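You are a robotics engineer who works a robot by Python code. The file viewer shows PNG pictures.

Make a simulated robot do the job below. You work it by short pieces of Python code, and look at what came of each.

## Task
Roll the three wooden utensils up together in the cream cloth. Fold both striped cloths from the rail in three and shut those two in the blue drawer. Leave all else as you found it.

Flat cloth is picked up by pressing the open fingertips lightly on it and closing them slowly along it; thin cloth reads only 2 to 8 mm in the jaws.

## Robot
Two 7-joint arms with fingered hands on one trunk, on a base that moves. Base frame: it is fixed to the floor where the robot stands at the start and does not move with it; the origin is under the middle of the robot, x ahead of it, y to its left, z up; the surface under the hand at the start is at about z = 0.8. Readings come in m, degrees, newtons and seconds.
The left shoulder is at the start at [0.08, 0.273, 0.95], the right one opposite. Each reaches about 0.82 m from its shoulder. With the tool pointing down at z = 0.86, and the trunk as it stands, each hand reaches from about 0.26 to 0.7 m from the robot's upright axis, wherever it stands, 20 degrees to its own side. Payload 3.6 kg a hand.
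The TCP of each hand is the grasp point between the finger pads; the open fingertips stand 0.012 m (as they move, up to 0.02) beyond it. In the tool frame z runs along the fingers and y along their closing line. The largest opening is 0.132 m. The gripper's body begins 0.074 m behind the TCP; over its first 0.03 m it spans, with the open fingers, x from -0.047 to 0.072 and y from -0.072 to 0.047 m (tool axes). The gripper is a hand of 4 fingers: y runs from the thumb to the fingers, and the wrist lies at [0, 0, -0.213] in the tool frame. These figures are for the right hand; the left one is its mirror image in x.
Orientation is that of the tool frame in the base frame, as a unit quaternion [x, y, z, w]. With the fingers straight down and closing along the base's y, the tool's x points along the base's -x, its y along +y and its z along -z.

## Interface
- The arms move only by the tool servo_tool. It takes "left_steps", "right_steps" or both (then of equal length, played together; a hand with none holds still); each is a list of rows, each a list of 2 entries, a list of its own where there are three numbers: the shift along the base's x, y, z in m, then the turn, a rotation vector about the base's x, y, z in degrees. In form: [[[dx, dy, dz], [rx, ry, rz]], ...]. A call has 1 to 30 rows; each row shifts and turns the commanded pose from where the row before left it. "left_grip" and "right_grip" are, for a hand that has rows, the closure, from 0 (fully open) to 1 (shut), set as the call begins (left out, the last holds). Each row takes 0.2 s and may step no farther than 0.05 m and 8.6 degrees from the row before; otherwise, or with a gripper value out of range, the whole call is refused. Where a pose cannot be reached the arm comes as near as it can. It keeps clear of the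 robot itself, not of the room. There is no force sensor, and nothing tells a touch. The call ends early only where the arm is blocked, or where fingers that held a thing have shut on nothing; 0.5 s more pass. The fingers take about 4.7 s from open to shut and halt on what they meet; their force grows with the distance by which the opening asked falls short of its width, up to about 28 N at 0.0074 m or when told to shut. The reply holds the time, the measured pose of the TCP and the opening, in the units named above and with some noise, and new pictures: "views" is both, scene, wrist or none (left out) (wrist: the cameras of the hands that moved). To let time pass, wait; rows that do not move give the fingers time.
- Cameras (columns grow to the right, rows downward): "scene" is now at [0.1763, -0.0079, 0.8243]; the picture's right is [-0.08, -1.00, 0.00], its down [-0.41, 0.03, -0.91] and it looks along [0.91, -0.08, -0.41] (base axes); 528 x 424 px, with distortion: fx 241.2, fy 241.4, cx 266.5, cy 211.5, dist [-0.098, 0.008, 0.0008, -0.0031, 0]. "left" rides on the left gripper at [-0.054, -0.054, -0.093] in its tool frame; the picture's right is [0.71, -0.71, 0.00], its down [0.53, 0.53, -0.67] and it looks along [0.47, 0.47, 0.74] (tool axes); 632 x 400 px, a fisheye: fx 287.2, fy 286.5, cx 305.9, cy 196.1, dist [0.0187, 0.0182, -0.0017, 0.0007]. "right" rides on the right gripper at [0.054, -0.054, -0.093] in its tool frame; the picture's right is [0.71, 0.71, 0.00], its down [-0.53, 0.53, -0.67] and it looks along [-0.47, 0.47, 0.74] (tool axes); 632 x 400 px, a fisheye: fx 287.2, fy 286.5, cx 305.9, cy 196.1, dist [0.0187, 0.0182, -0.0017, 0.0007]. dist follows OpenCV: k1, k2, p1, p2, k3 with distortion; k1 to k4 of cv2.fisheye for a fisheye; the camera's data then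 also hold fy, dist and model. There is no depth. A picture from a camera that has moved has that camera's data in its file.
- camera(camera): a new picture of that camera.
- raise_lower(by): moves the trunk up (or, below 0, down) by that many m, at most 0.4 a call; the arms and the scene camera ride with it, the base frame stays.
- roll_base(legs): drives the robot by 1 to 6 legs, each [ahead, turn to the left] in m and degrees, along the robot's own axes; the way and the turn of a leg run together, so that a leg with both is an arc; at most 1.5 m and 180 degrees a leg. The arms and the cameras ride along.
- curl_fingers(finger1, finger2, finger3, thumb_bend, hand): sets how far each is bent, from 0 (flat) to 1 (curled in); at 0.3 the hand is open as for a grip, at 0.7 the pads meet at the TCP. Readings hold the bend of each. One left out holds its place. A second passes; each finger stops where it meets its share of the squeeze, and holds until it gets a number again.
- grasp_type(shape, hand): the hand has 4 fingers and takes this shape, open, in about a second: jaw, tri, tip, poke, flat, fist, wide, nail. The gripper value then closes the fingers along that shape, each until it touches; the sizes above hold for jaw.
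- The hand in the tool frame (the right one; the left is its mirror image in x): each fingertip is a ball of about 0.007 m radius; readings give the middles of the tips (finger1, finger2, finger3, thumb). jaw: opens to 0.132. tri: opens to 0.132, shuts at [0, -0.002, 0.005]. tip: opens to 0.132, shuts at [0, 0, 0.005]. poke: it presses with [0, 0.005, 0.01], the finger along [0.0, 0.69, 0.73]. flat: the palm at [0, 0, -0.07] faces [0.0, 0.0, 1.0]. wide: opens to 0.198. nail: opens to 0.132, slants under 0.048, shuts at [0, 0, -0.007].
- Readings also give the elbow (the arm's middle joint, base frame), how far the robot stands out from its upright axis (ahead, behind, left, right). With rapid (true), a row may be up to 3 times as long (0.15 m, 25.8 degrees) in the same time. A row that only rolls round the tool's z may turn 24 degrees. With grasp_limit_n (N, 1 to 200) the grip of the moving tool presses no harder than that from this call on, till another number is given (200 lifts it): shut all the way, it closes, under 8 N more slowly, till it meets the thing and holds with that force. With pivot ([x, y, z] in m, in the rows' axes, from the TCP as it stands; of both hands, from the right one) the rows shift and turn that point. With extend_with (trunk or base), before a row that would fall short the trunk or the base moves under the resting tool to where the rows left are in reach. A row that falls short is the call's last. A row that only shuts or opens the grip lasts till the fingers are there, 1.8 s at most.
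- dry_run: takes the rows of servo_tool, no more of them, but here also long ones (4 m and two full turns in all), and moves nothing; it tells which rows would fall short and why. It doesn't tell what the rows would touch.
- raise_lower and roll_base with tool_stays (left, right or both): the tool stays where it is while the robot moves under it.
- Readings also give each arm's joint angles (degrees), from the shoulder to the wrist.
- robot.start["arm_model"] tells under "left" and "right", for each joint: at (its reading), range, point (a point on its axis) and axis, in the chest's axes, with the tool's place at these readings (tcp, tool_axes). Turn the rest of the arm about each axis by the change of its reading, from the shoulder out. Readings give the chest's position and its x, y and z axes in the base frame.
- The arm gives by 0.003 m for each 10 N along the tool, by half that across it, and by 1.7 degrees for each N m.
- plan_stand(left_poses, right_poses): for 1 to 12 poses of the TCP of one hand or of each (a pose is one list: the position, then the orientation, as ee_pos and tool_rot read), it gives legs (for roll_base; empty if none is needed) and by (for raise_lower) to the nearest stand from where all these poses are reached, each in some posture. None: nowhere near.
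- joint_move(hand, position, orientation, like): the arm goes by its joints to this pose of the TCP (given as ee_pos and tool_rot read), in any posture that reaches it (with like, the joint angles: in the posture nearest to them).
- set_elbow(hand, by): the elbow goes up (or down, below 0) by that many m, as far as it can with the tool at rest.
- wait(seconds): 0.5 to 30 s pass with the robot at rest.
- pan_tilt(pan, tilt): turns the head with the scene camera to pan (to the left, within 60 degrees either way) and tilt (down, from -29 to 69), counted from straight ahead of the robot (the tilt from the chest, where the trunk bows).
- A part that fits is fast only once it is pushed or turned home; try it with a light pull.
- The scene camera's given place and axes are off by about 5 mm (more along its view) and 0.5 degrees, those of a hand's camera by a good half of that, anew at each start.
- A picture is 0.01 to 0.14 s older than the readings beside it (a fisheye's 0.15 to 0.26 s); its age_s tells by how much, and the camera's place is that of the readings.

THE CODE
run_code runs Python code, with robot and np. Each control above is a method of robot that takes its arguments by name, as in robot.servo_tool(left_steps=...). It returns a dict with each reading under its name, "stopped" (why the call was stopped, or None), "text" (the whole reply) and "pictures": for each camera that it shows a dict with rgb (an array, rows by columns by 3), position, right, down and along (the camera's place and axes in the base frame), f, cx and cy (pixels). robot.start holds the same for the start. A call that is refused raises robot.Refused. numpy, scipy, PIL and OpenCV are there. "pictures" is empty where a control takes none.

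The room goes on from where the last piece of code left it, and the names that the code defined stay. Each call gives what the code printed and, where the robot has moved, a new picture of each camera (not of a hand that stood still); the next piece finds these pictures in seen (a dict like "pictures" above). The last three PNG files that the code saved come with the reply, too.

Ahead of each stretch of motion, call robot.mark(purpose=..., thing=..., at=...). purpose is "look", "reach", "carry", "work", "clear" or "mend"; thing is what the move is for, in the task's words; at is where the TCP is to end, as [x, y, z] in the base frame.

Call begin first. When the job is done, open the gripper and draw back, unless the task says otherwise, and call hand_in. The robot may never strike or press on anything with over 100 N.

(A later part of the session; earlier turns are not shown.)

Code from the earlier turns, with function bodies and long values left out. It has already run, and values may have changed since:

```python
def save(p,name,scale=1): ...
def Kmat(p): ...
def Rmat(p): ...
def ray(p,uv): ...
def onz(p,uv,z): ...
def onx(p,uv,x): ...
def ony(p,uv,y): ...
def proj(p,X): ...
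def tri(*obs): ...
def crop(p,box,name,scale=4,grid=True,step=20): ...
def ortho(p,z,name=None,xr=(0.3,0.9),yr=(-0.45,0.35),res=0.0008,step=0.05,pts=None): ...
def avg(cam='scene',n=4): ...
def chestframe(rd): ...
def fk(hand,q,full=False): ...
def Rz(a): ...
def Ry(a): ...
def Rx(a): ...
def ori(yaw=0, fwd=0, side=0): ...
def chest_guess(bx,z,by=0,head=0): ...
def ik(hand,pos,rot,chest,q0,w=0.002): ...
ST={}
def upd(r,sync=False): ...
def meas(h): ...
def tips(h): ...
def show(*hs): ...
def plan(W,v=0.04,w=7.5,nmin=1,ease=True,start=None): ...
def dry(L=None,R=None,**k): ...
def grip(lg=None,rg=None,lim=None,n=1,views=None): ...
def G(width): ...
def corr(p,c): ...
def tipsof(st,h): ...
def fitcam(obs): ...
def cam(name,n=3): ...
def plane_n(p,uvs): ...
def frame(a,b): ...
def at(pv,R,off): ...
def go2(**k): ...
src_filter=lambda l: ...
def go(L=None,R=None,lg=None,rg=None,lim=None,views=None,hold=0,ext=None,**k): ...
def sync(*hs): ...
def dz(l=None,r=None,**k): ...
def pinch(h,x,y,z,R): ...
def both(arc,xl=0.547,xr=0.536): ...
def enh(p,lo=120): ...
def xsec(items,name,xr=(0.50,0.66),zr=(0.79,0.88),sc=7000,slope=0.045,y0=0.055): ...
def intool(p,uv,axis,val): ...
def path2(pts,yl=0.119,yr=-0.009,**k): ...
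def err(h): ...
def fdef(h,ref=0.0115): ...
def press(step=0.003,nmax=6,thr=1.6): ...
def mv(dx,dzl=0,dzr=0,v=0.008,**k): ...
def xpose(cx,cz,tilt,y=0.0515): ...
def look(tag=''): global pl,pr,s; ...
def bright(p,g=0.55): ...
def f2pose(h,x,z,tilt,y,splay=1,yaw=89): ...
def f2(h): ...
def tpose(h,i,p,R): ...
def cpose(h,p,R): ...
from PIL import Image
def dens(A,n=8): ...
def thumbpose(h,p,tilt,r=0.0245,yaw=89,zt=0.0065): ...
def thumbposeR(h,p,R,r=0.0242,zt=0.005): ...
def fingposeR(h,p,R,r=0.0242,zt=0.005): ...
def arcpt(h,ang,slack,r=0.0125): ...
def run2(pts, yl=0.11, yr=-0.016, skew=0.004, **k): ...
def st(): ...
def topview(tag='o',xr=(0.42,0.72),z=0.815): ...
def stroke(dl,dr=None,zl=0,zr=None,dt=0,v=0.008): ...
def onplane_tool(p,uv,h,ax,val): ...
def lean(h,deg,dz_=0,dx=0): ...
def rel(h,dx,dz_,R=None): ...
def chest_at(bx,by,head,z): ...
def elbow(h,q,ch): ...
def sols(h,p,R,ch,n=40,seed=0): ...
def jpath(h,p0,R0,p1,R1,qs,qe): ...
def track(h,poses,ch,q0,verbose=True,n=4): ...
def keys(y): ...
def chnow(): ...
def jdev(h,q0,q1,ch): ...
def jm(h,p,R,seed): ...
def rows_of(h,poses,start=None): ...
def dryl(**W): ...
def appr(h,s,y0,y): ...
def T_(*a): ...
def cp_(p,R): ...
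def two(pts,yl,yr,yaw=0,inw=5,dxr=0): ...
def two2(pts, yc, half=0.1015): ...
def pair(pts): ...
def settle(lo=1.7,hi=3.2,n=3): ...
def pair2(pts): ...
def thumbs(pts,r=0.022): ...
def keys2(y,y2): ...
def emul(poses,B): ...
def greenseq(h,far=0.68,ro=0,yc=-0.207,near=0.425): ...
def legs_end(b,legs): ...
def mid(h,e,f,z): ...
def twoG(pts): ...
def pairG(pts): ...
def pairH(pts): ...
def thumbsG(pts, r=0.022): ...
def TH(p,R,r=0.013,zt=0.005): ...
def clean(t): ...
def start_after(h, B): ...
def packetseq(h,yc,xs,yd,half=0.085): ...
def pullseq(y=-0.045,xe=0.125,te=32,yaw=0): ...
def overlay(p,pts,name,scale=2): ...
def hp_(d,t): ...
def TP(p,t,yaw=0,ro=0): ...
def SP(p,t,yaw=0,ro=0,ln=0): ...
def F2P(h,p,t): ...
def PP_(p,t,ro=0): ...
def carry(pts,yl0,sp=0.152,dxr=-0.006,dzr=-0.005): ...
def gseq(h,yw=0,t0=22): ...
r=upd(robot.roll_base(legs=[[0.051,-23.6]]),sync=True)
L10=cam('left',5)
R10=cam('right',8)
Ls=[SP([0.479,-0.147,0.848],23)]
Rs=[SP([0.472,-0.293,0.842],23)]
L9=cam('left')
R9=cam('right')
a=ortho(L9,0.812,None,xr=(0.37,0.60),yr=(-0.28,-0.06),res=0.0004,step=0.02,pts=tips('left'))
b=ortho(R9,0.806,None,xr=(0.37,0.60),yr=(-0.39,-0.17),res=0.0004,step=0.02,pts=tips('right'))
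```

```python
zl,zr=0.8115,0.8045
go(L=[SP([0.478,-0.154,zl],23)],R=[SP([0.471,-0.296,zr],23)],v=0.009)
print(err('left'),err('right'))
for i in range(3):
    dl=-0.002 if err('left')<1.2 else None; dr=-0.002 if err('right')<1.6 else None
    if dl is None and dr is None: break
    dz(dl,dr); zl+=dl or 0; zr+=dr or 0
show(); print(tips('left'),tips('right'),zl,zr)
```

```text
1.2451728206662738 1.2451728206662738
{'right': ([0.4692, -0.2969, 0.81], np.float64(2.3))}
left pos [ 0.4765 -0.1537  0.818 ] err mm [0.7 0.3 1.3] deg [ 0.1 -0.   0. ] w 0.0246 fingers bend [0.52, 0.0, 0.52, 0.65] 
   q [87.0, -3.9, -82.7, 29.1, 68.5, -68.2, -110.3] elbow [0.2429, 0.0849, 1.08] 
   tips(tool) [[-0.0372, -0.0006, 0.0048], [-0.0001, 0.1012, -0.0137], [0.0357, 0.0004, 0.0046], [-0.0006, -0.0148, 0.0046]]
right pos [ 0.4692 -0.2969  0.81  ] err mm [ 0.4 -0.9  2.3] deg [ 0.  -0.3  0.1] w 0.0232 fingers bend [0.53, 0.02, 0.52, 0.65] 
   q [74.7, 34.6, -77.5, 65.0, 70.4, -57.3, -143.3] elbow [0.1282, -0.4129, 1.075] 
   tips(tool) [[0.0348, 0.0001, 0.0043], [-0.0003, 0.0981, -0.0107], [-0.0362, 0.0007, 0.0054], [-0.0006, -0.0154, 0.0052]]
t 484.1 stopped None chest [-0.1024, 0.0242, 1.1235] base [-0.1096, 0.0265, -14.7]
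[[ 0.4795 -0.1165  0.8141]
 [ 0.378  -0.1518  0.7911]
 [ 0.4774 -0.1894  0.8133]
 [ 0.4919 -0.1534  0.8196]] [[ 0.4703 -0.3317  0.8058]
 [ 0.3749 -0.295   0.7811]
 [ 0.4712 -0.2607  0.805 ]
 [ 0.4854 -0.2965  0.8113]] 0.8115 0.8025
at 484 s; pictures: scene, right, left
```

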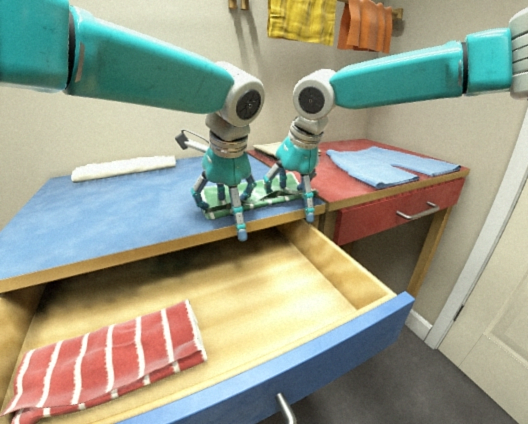

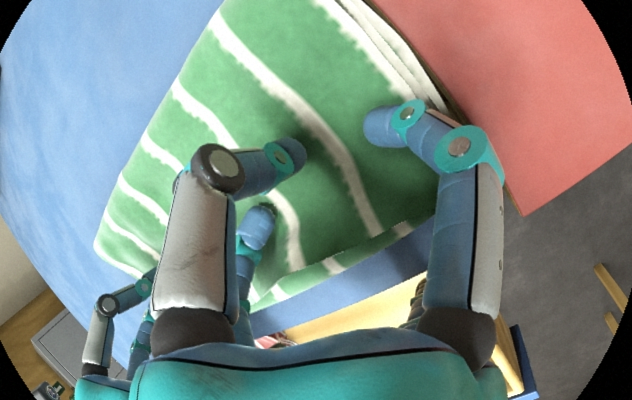

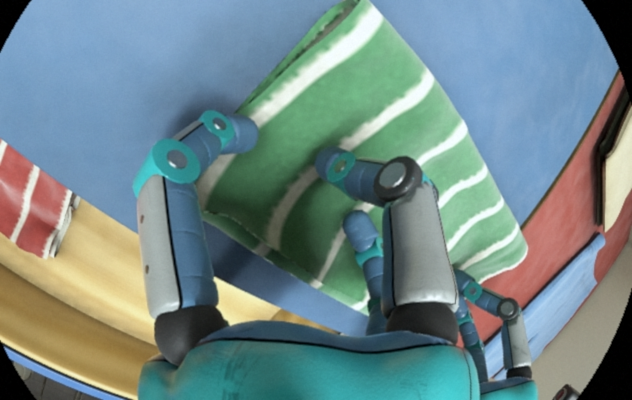

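```python
robot.mark(purpose='work',thing='folded green striped cloth',at=[0.395,-0.163,0.812])
zl,zr=0.8105,0.8033
Ls=[SP([0.466,-0.130,zl],28),SP([0.44,-0.102,zl],42),SP([0.403,-0.092,zl],61)]
Rs=[SP([0.459,-0.272,zr],28),SP([0.432,-0.244,zr],42),SP([0.395,-0.234,zr],61)]
print(clean(dryl(left=Ls,right=Rs)))
go(L=Ls,R=Rs,v=0.010,w=5)
show(); print(tips('left'),tips('right'))
S9=cam('scene'); L9=cam('left'); R9=cam('right')
a=ortho(L9,0.812,None,xr=(0.33,0.52),yr=(-0.22,0.0),res=0.0004,step=0.02,pts=tips('left')); b=ortho(R9,0.806,None,xr=(0.33,0.52),yr=(-0.33,-0.11),res=0.0004,step=0.02,pts=tips('right'))
Image.fromarray(np.hstack([a,b])).save('a.png')
```

```text
every row is in reach
left pos [ 0.3979 -0.0921  0.8145] err mm [-0.2 -0.1  1.3] deg [-0.3  0.2 -0. ] w 0.0238 fingers bend [0.52, 0.0, 0.52, 0.65] 
   q [85.9, 7.8, -106.1, 85.8, 28.8, -91.5, -51.6] elbow [0.2802, 0.1409, 1.078] 
   tips(tool) [[-0.0363, 0.0007, 0.005], [-0.0001, 0.1012, -0.0137], [0.0366, -0.0002, 0.0047], [-0.0006, -0.0148, 0.0046]]
right pos [ 0.3908 -0.2348  0.8097] err mm [ 0.7 -0.8  3.7] deg [-0.3 -0.3  0.3] w 0.0241 fingers bend [0.52, 0.02, 0.52, 0.65] 
   q [54.8, 43.2, -79.2, 106.5, -4.6, -58.8, -89.8] elbow [0.0509, -0.466, 0.998] 
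   tips(tool) [[0.0359, -0.0003, 0.005], [-0.0003, 0.0981, -0.0107], [-0.0367, 0.0001, 0.006], [-0.0006, -0.0154, 0.0052]]
t 487.0 stopped None chest [-0.1023, 0.0243, 1.123] base [-0.1096, 0.0265, -14.7]
[[ 0.4022 -0.0558  0.8118]
 [ 0.3366 -0.0906  0.7329]
 [ 0.4018 -0.1287  0.812 ]
 [ 0.4091 -0.0917  0.8252]] [[ 0.3952 -0.2707  0.8072]
 [ 0.3343 -0.2336  0.7288]
 [ 0.3961 -0.1981  0.8071]
 [ 0.4028 -0.2343  0.8207]]
at 487 s; pictures: scene, right, left, a.png
```

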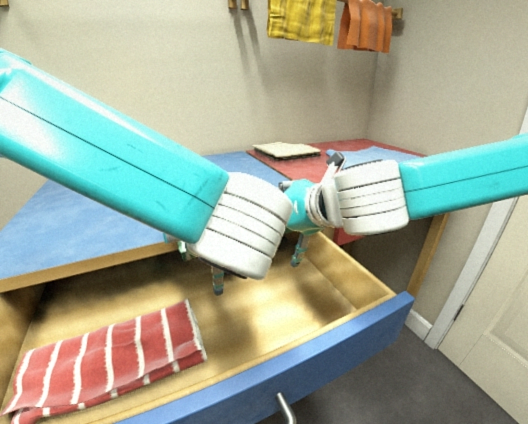

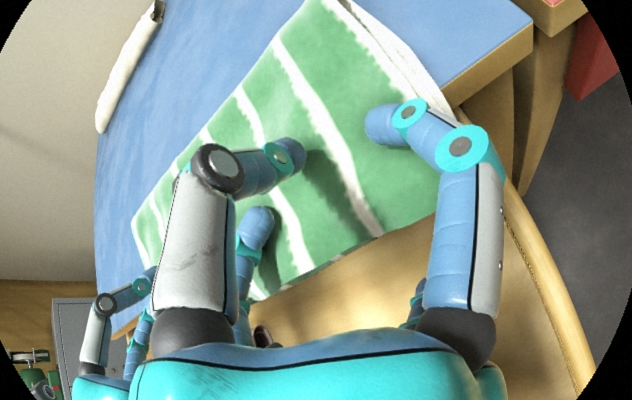

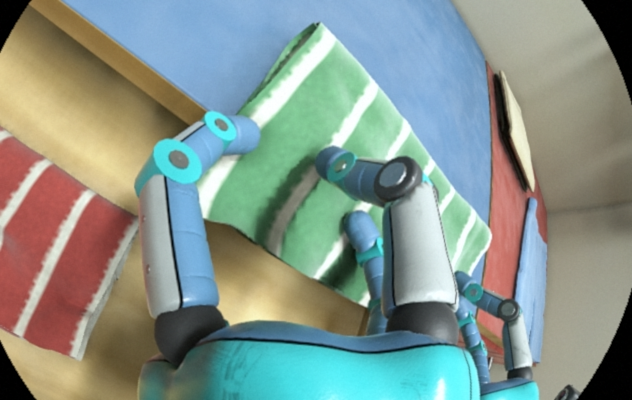

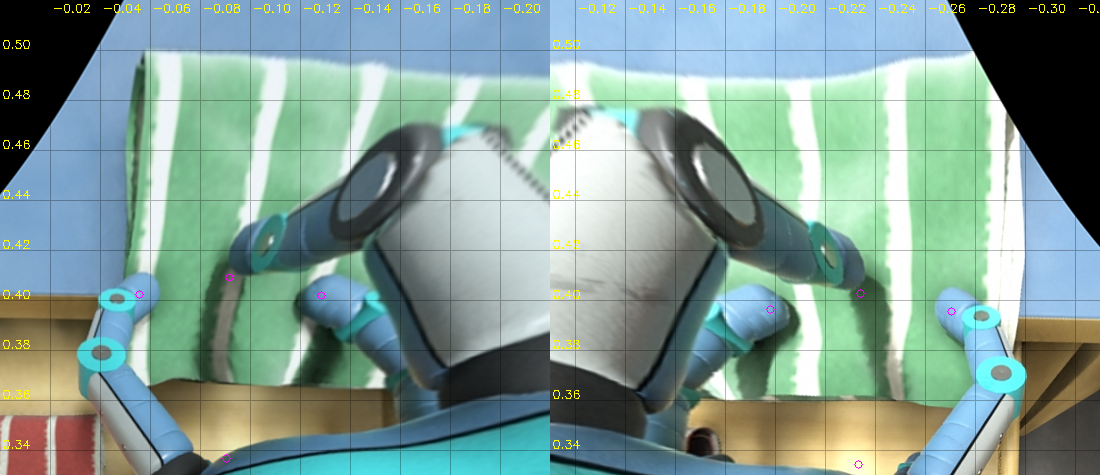

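```python
robot.mark(purpose='reach',thing='folded green striped cloth',at=[0.395,-0.163,0.812])
upd(robot.curl_fingers(finger2=0.8,thumb_bend=0.73,hand='right'))
upd(robot.curl_fingers(finger2=0.8,thumb_bend=0.73,hand='left'))
def gap(h):
    t=np.array(ST[h+'_fingertips']); return np.linalg.norm(t[1]-t[3])
upd(robot.wait(seconds=1.8)); print(ST['time_s'],ST['left_bend'],ST['right_bend'],gap('left'),gap('right'))
if max(gap('left'),gap('right'))>0.0155:
    upd(robot.wait(seconds=0.6)); print(ST['time_s'],ST['left_bend'],ST['right_bend'],gap('left'),gap('right'))
show(); print(tips('left'),tips('right'))
L9=cam('left'); R9=cam('right')
Image.fromarray(np.hstack([crop(L9,(130,40,430,360),None,2),crop(R9,(200,40,500,360),None,2)])).save('a.png')
```

```text
492.0 [0.52, 0.64, 0.52, 0.76] [0.52, 0.7, 0.52, 0.71] 0.015009663553857562 0.014479295562975432
left pos [ 0.3977 -0.0922  0.8145] err mm [-0.4 -0.2  1.3] deg [-0.3  0.2 -0. ] w 0.0213 fingers bend [0.52, 0.64, 0.52, 0.76] 
   q [85.9, 7.8, -106.1, 85.7, 28.8, -91.6, -51.6] elbow [0.2802, 0.1409, 1.078] 
   tips(tool) [[-0.0363, 0.0007, 0.005], [-0.0003, 0.0123, 0.01], [0.0366, -0.0002, 0.0047], [-0.0001, 0.0006, 0.0006]]
right pos [ 0.3909 -0.235   0.8098] err mm [ 0.8 -1.   3.8] deg [-0.3 -0.4  0.2] w 0.0213 fingers bend [0.52, 0.7, 0.52, 0.71] 
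   q [54.7, 43.2, -79.2, 106.4, -4.7, -58.7, -89.7] elbow [0.051, -0.4659, 0.9969] 
   tips(tool) [[0.0359, -0.0003, 0.005], [-0.0001, 0.0102, 0.0022], [-0.0367, 0.0001, 0.006], [-0.0003, -0.0042, 0.0037]]
t 492.0 stopped None chest [-0.1023, 0.0243, 1.123] base [-0.1096, 0.0265, -14.7]
[[ 0.402  -0.0559  0.8118]
 [ 0.4004 -0.0918  0.7989]
 [ 0.4016 -0.1288  0.812 ]
 [ 0.3979 -0.0921  0.8137]] [[ 0.3952 -0.2709  0.8073]
 [ 0.388  -0.2348  0.7998]
 [ 0.3963 -0.1983  0.8072]
 [ 0.3962 -0.2347  0.8117]]
at 492 s; pictures: scene, a.png
```

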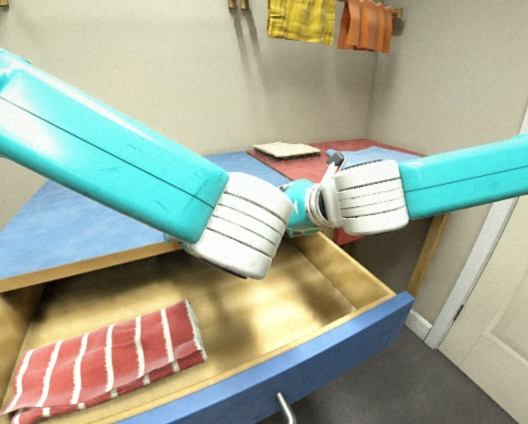

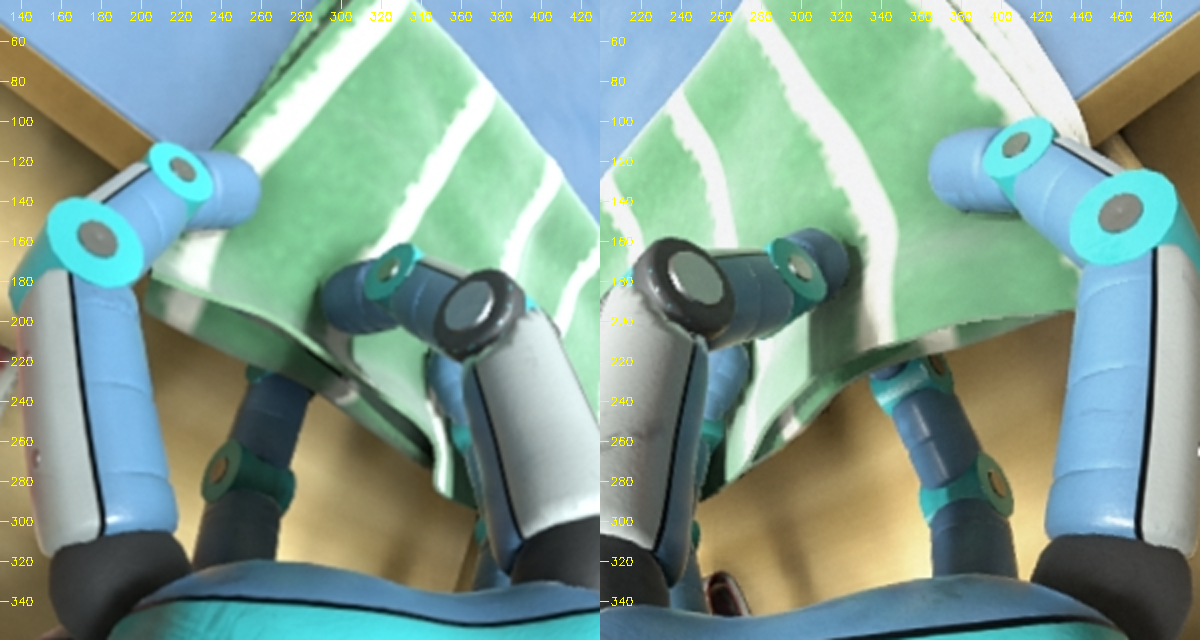

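```python
robot.mark(purpose='carry',thing='folded green striped cloth',at=[0.30,-0.16,0.705])
def carryG(pts,yl0=-0.092,sp=0.142,dxr=-0.007,dzr=-0.0055):
    return dict(L=[SP([x,yl0+dy,z],t) for x,z,t,dy in pts],R=[SP([x+dxr,yl0+dy-sp,z+dzr],t) for x,z,t,dy in pts])
pts=[(0.392,0.815,61,0.001),(0.367,0.805,61,0.003),(0.345,0.782,57,0.003),(0.323,0.755,50,0.003),(0.312,0.733,42,0.003),(0.303,0.718,25,0.003),(0.297,0.7065,0,0.003)]
W=carryG(pts); print(clean(dryl(left=W['L'],right=W['R'])))
go(**carryG(pts[:2]),v=0.008,w=4)
show(); print(gap('left'),gap('right'))
L9=cam('left'); R9=cam('right')
Image.fromarray(np.hstack([crop(L9,(130,0,430,360),None,2),crop(R9,(200,0,500,360),None,2)])).save('a.png')
```

```text
every row is in reach
left pos [ 0.3626 -0.089   0.8078] err mm [0.5 0.  0.1] deg [-0.2  0.3 -0. ] w 0.0218 fingers bend [0.52, 0.65, 0.52, 0.73] 
   q [85.4, 5.7, -107.2, 89.8, 29.3, -96.5, -47.8] elbow [0.2738, 0.1328, 1.0728] 
   tips(tool) [[-0.0363, 0.0007, 0.005], [0.0004, 0.0112, 0.0095], [0.0366, -0.0002, 0.0047], [0.0004, 0.0005, -0.0021]]
right pos [ 0.3549 -0.2318  0.8028] err mm [-0.2 -0.8  0.6] deg [ 0.2 -0.1  0.2] w 0.0213 fingers bend [0.52, 0.7, 0.52, 0.71] 
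   q [51.2, 45.1, -80.1, 112.8, -8.2, -62.6, -88.5] elbow [0.033, -0.475, 0.9889] 
   tips(tool) [[0.0359, -0.0003, 0.005], [-0.0007, 0.0087, 0.0016], [-0.0367, 0.0001, 0.006], [0.0001, -0.0052, 0.0038]]
t 493.9 stopped None chest [-0.1017, 0.0241, 1.124] base [-0.1096, 0.0265, -14.7]
0.015781318069160128 0.014095744038538723
at 494 s; pictures: scene, right, left, a.png
```

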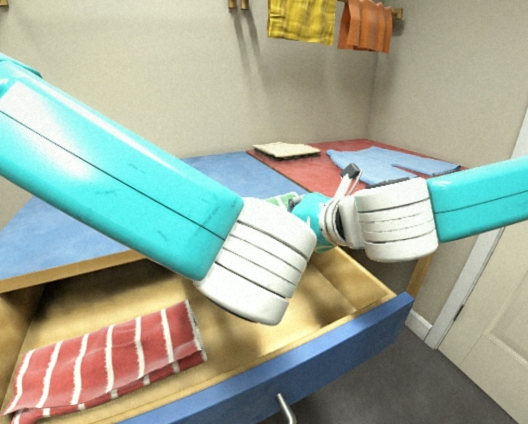

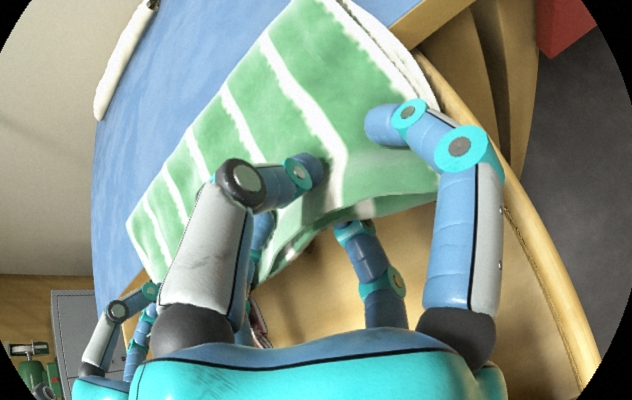

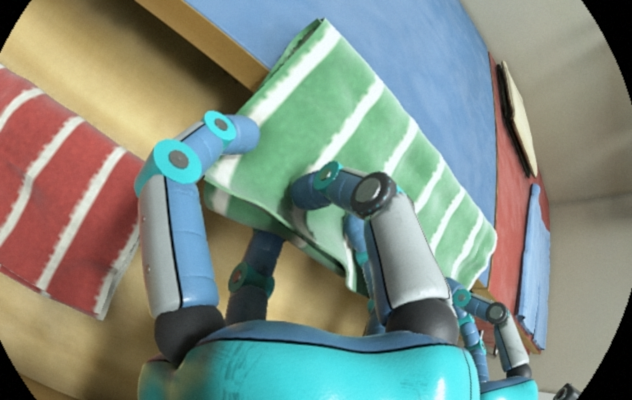

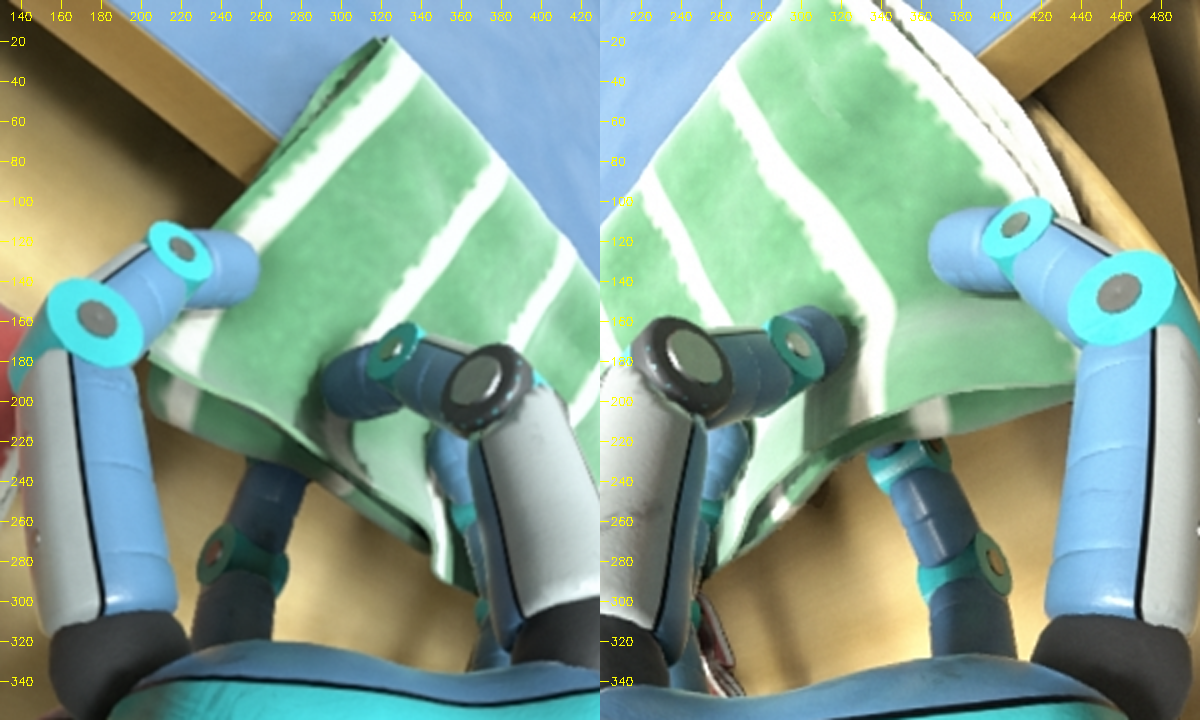

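```python
go(**carryG(pts[2:5]),v=0.010,w=3.5)
show(); print(gap('left'),gap('right'))
S9=cam('scene',1); L9=cam('left',1); R9=cam('right',1)
Image.fromarray(np.hstack([crop(L9,(100,0,530,400),None,1.5),crop(R9,(100,0,530,400),None,1.5)])).save('a.png')
```

```text
left pos [ 0.3085 -0.0881  0.7375] err mm [0.2 0.9 0.3] deg [ 0.1 -0.  -0. ] w 0.0218 fingers bend [0.52, 0.65, 0.52, 0.73] 
   q [78.1, 5.3, -103.3, 88.5, 36.4, -88.0, -51.4] elbow [0.268, 0.1431, 1.0358] 
   tips(tool) [[-0.0363, 0.0007, 0.005], [0.0004, 0.0112, 0.0095], [0.0366, -0.0002, 0.0047], [0.0, 0.0011, -0.0013]]
right pos [ 0.3018 -0.2274  0.7337] err mm [0.5 3.6 2. ] deg [-0.4 -0.2  0.4] w 0.0232 fingers bend [0.51, 0.7, 0.52, 0.69] 
   q [52.1, 44.5, -84.3, 112.5, 10.1, -63.9, -94.3] elbow [0.0372, -0.4718, 0.989] 
   tips(tool) [[0.0381, 0.0001, 0.0058], [-0.0007, 0.0087, 0.0016], [-0.0367, 0.0001, 0.006], [0.0001, -0.0052, 0.0038]]
t 496.6 stopped None chest [-0.1021, 0.0248, 1.1239] base [-0.1096, 0.0265, -14.7]
0.014792227688891216 0.014095744038538723
at 497 s; pictures: scene, right, left, a.png
```

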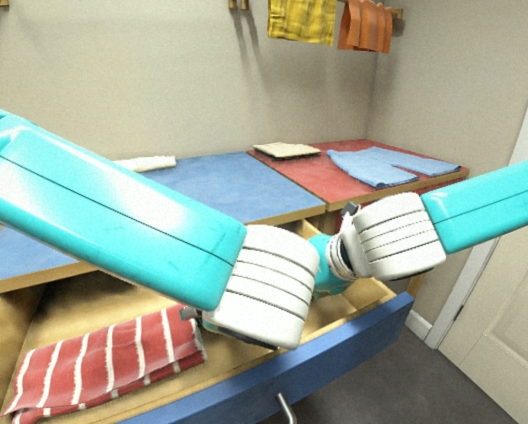

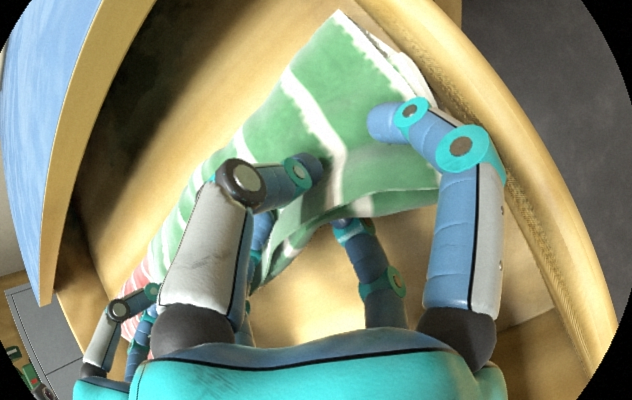

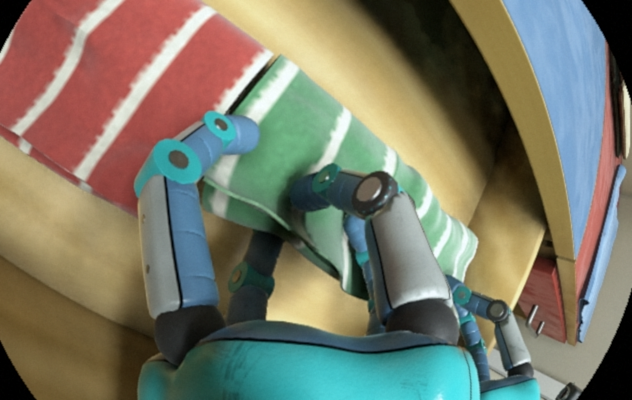

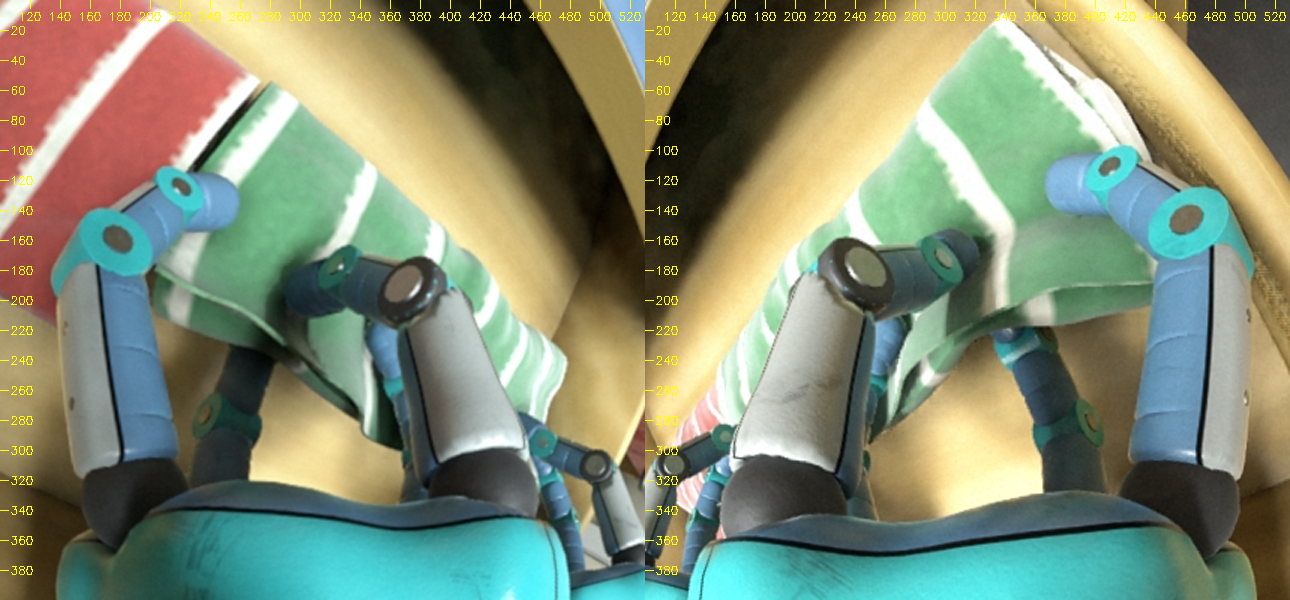

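```python
fin=[(0.309,0.729,38,0.009),(0.302,0.718,23,0.0095),(0.296,0.7075,0,0.0095)]
W=carryG(fin,sp=0.1415); print(clean(dryl(left=W['L'],right=W['R'])))
go(**W,v=0.008,w=6)
show(); print(tips('left'),tips('right'))
S9=cam('scene',1); L9=cam('left',1); R9=cam('right',1)
crop(S9,(150,230,400,390),'b.png',4,step=20)
```

```text
every row is in reach
left pos [ 0.2962 -0.0829  0.7131] err mm [ 0.2 -0.4  0. ] deg [-0.2  0.  -0.1] w 0.0221 fingers bend [0.52, 0.65, 0.52, 0.73] 
   q [72.2, 13.7, -86.8, 75.3, 73.1, -72.2, -87.7] elbow [0.2832, 0.1911, 1.0231] 
   tips(tool) [[-0.0363, 0.0007, 0.005], [0.0004, 0.0112, 0.0095], [0.0366, -0.0002, 0.0047], [-0.0001, 0.0012, -0.0034]]
right pos [ 0.2893 -0.2249  0.7082] err mm [ 0.3 -0.9  0.6] deg [ 0.2 -0.3  0. ] w 0.0283 fingers bend [0.48, 0.7, 0.52, 0.69] 
   q [65.5, 35.0, -83.4, 87.1, 71.0, -70.5, -125.7] elbow [0.1041, -0.424, 1.026] 
   tips(tool) [[0.0429, 0.0004, 0.005], [-0.0007, 0.0087, 0.0016], [-0.0367, 0.0001, 0.006], [0.0001, -0.0052, 0.0038]]
t 498.9 stopped None chest [-0.1021, 0.024, 1.124] base [-0.1096, 0.0265, -14.7]
[[ 0.2962 -0.0466  0.708 ]
 [ 0.285  -0.0831  0.7036]
 [ 0.2957 -0.1195  0.7085]
 [ 0.295  -0.0828  0.7165]] [[ 0.2882 -0.2678  0.7031]
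 [ 0.2806 -0.224   0.7066]
 [ 0.2899 -0.1882  0.7023]
 [ 0.2945 -0.2251  0.7044]]
at 499 s; pictures: scene, right, left, b.png
```

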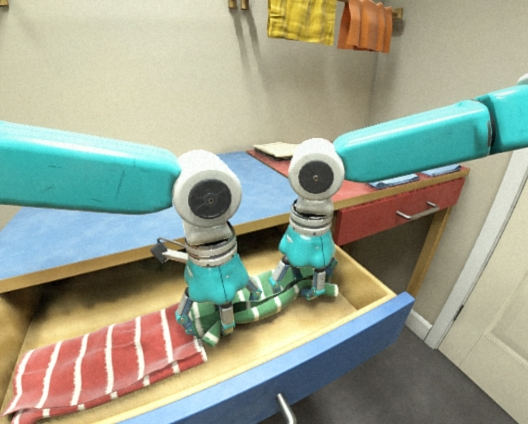

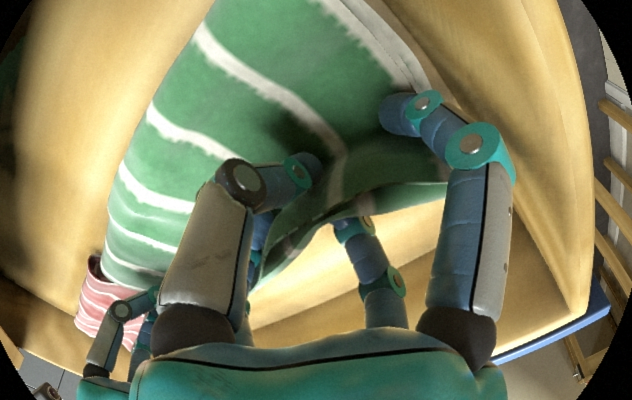

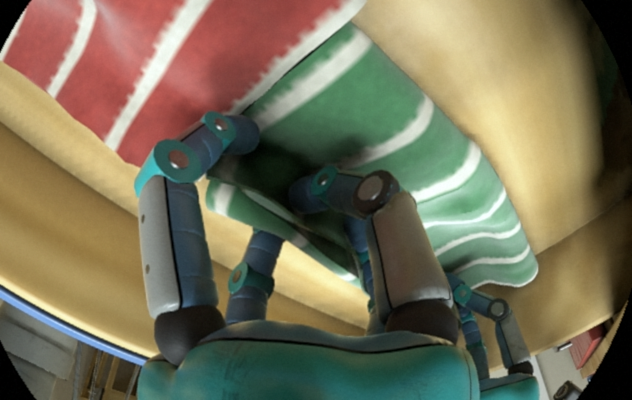

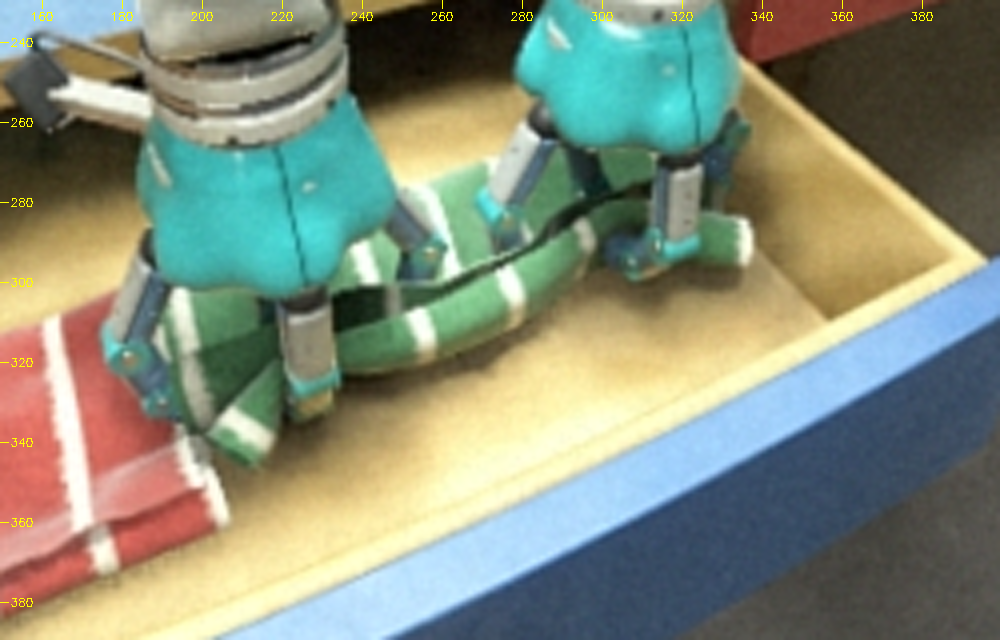

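```python
robot.mark(purpose='clear',thing='folded green striped cloth',at=[0.28,-0.15,0.80])
upd(robot.curl_fingers(finger2=0.3,thumb_bend=0.67,hand='left'))
upd(robot.curl_fingers(finger2=0.3,thumb_bend=0.67,hand='right'))
S9=cam('scene',3); L9=cam('left',3); R9=cam('right',3)
show(); print(tips('left'),tips('right'))
crop(S9,(150,230,400,390),'b.png',4,step=20)
```

```text
left pos [ 0.296  -0.0827  0.7127] err mm [ 0.  -0.2 -0.4] deg [-0.1  0.1 -0.1] w 0.023 fingers bend [0.52, 0.32, 0.52, 0.67] 
   q [72.2, 13.7, -86.8, 75.3, 73.1, -72.2, -87.8] elbow [0.2832, 0.1911, 1.0231] 
   tips(tool) [[-0.0363, 0.0007, 0.005], [-0.0005, 0.0691, 0.0073], [0.0366, -0.0002, 0.0047], [0.0001, -0.0117, 0.0055]]
right pos [ 0.2893 -0.2245  0.7077] err mm [ 0.3 -0.5  0.1] deg [ 0.2 -0.2 -0.1] w 0.0294 fingers bend [0.48, 0.5, 0.52, 0.67] 
   q [65.4, 34.9, -83.4, 87.0, 71.1, -70.5, -125.8] elbow [0.104, -0.4229, 1.026] 
   tips(tool) [[0.0429, 0.0004, 0.005], [0.0009, 0.0381, 0.0087], [-0.0367, 0.0001, 0.006], [0.0004, -0.0114, 0.0057]]
t 501.7 stopped None chest [-0.102, 0.0241, 1.124] base [-0.1096, 0.0265, -14.7]
[[ 0.296  -0.0464  0.7076]
 [ 0.2269 -0.0808  0.7055]
 [ 0.2955 -0.1193  0.7081]
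 [ 0.3077 -0.083   0.7072]] [[ 0.2881 -0.2674  0.7026]
 [ 0.2512 -0.2246  0.6989]
 [ 0.2899 -0.1878  0.7018]
 [ 0.3007 -0.2251  0.702 ]]
at 502 s; pictures: scene, b.png
```

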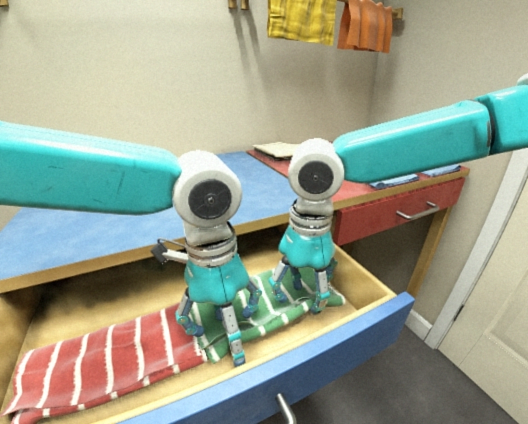

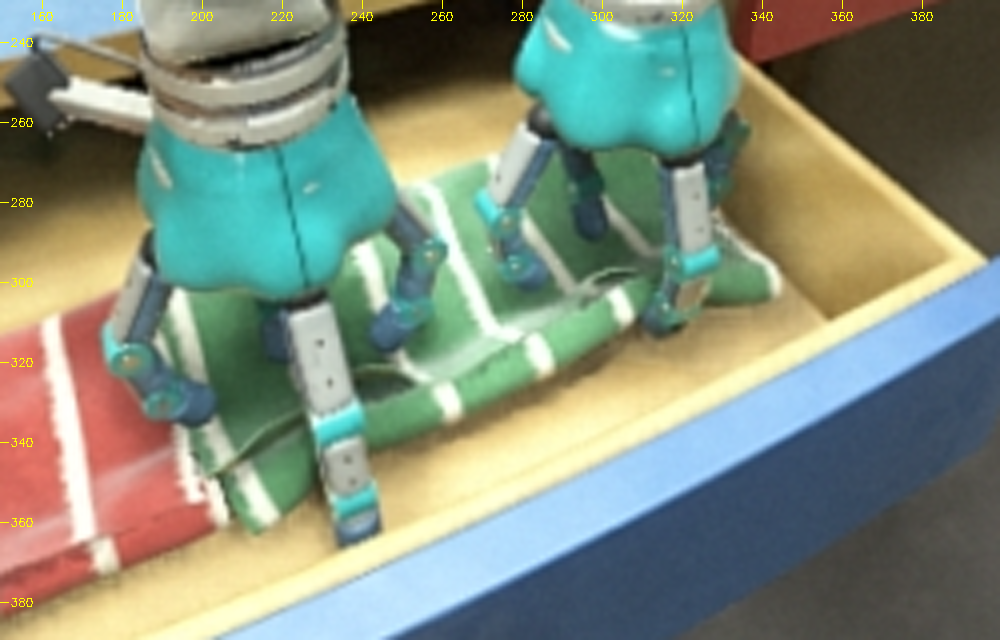

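```python
Ls=[SP([0.296,-0.0825,0.7085],0),SP([0.295,-0.08,0.735],0),SP([0.285,-0.055,0.83],6)]; Rs=[SP([0.289,-0.224,0.7025],0),SP([0.288,-0.221,0.729],0),SP([0.28,-0.205,0.825],6)]
print(clean(dryl(left=Ls,right=Rs)))
go(L=Ls,R=Rs,v=[0.0004,0.012,0.028])
show()
S9=cam('scene',5); L9=cam('left',5); R9=cam('right',5)
crop(S9,(0,230,400,424),'b.png',3,step=20)
Image.fromarray(crop(R9,(0,0,632,400),None,2,step=40)).save('a.png')
Image.fromarray(crop(L9,(0,0,632,400),None,2,step=40)).save('c.png')
```

```text
every row is in reach
left pos [ 0.285  -0.0552  0.8354] err mm [ 0.6 -0.2 -0.2] deg [-0.1  0.2 -0.1] w 0.023 fingers bend [0.52, 0.3, 0.52, 0.67] 
   q [82.7, 25.1, -82.0, 99.6, 75.9, -82.4, -74.3] elbow [0.3131, 0.226, 1.0988] 
   tips(tool) [[-0.0363, 0.0007, 0.005], [-0.0001, 0.0727, 0.0053], [0.0366, -0.0002, 0.0047], [-0.0001, -0.0115, 0.0053]]
right pos [ 0.2789 -0.2062  0.8311] err mm [-0.5 -1.2  0.5] deg [-0.1  0.1 -0.2] w 0.0294 fingers bend [0.48, 0.3, 0.52, 0.67] 
   q [74.3, 42.8, -77.3, 106.6, 73.8, -79.7, -113.9] elbow [0.1059, -0.449, 1.0901] 
   tips(tool) [[0.0429, 0.0004, 0.005], [-0.0001, 0.0721, 0.0052], [-0.0367, 0.0001, 0.006], [0.0004, -0.0114, 0.0057]]
t 504.6 stopped None chest [-0.102, 0.024, 1.1239] base [-0.1096, 0.0265, -14.7]
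at 505 s; pictures: scene, right, left, b.png, a.png, c.png
```

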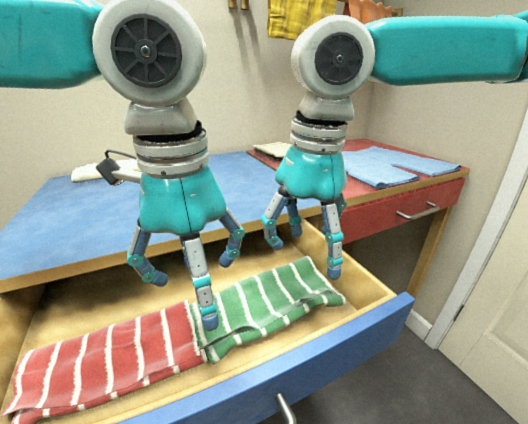

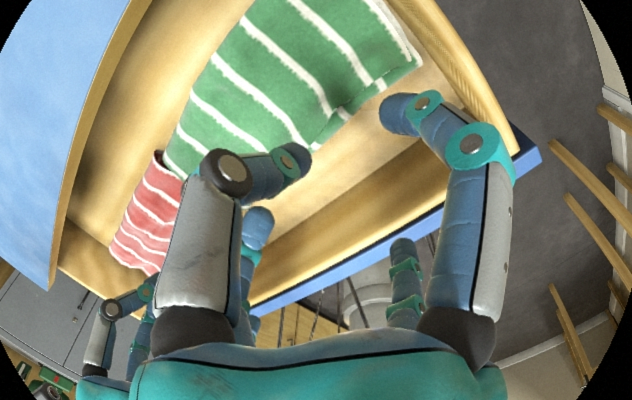

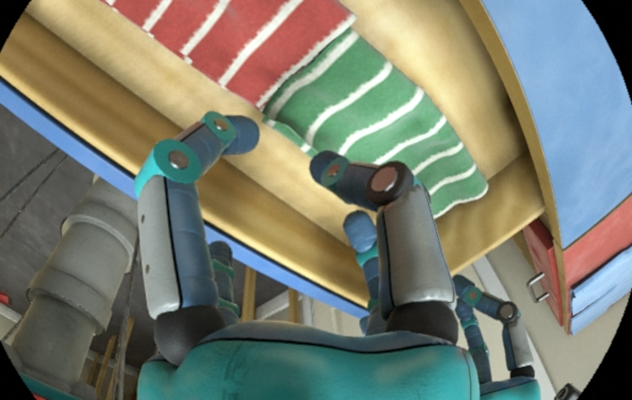

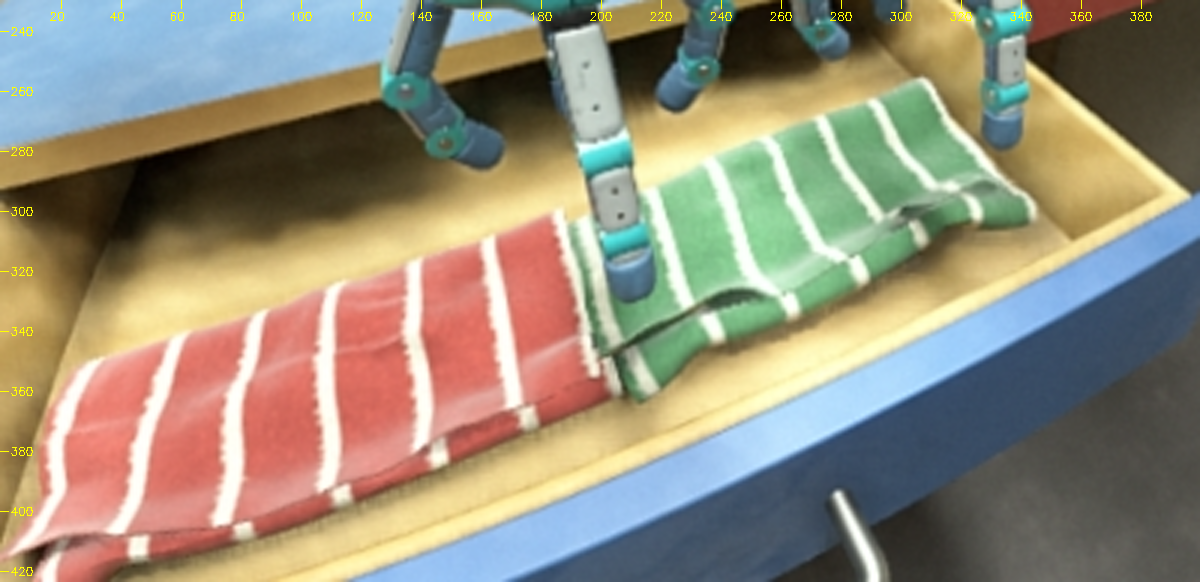

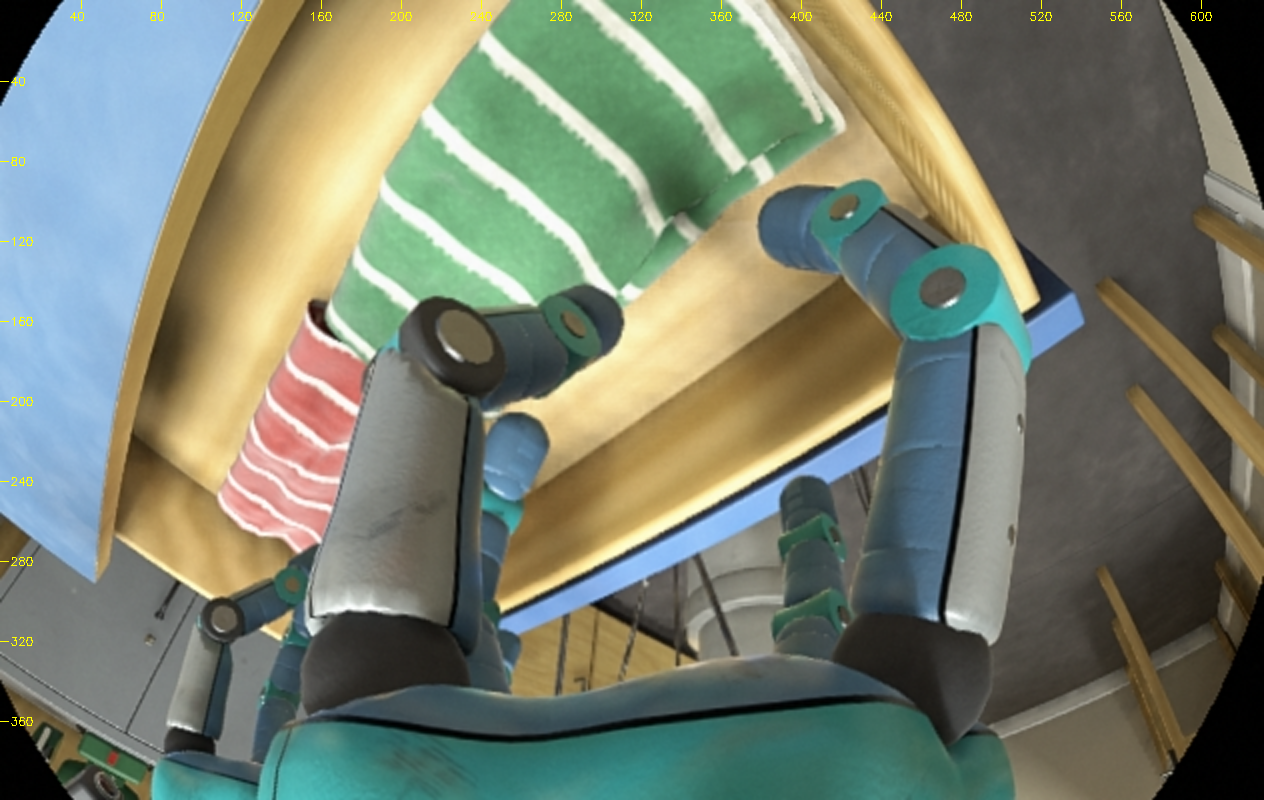

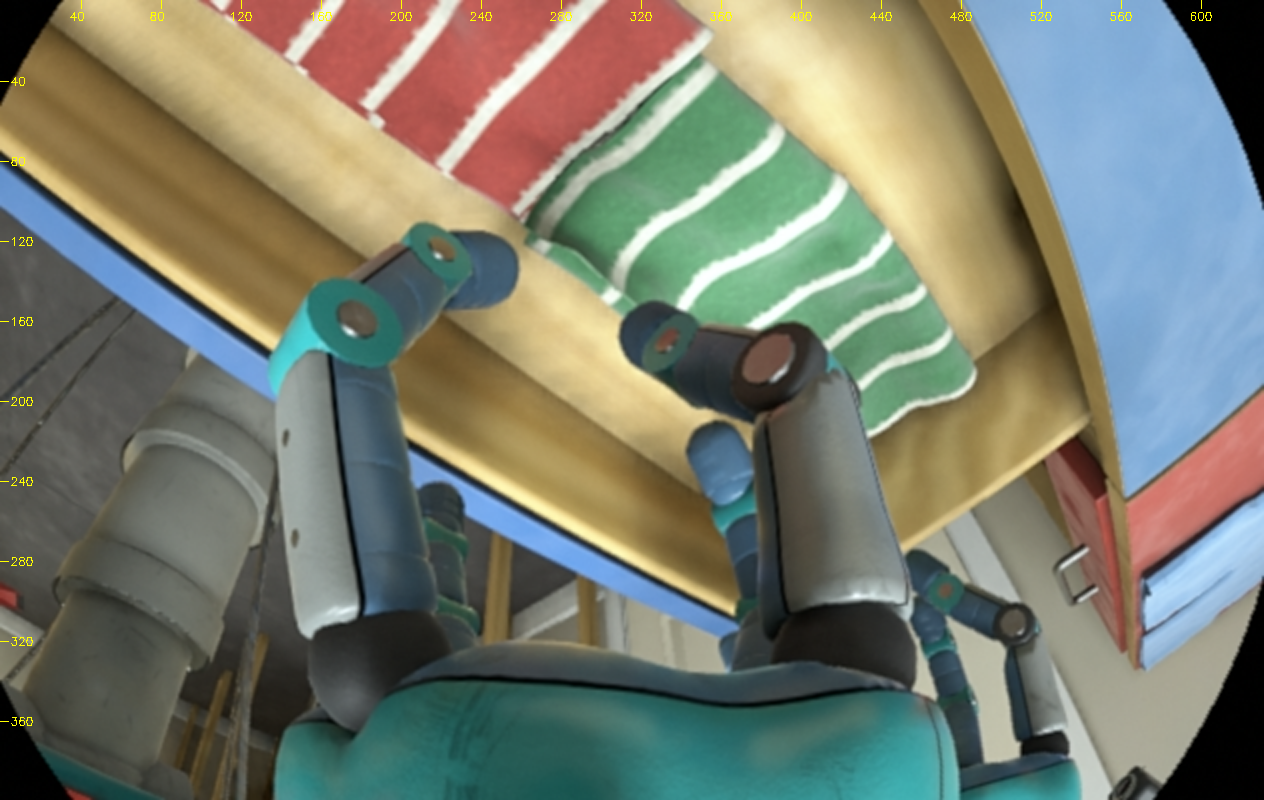

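```python
crop(S9,(185,245,360,375),'a.png',6,step=10)
a=ortho(L9,0.702,None,xr=(0.2,0.42),yr=(-0.32,0.1),res=0.0005,step=0.02); b=ortho(R9,0.696,None,xr=(0.2,0.42),yr=(-0.32,0.1),res=0.0005,step=0.02); c=ortho(S9,0.70,None,xr=(0.2,0.42),yr=(-0.32,0.1),res=0.0005,step=0.02)
Image.fromarray(np.vstack([a,b,c])).save('b.png')
```

```text
at 505 s; pictures: a.png, b.png
```

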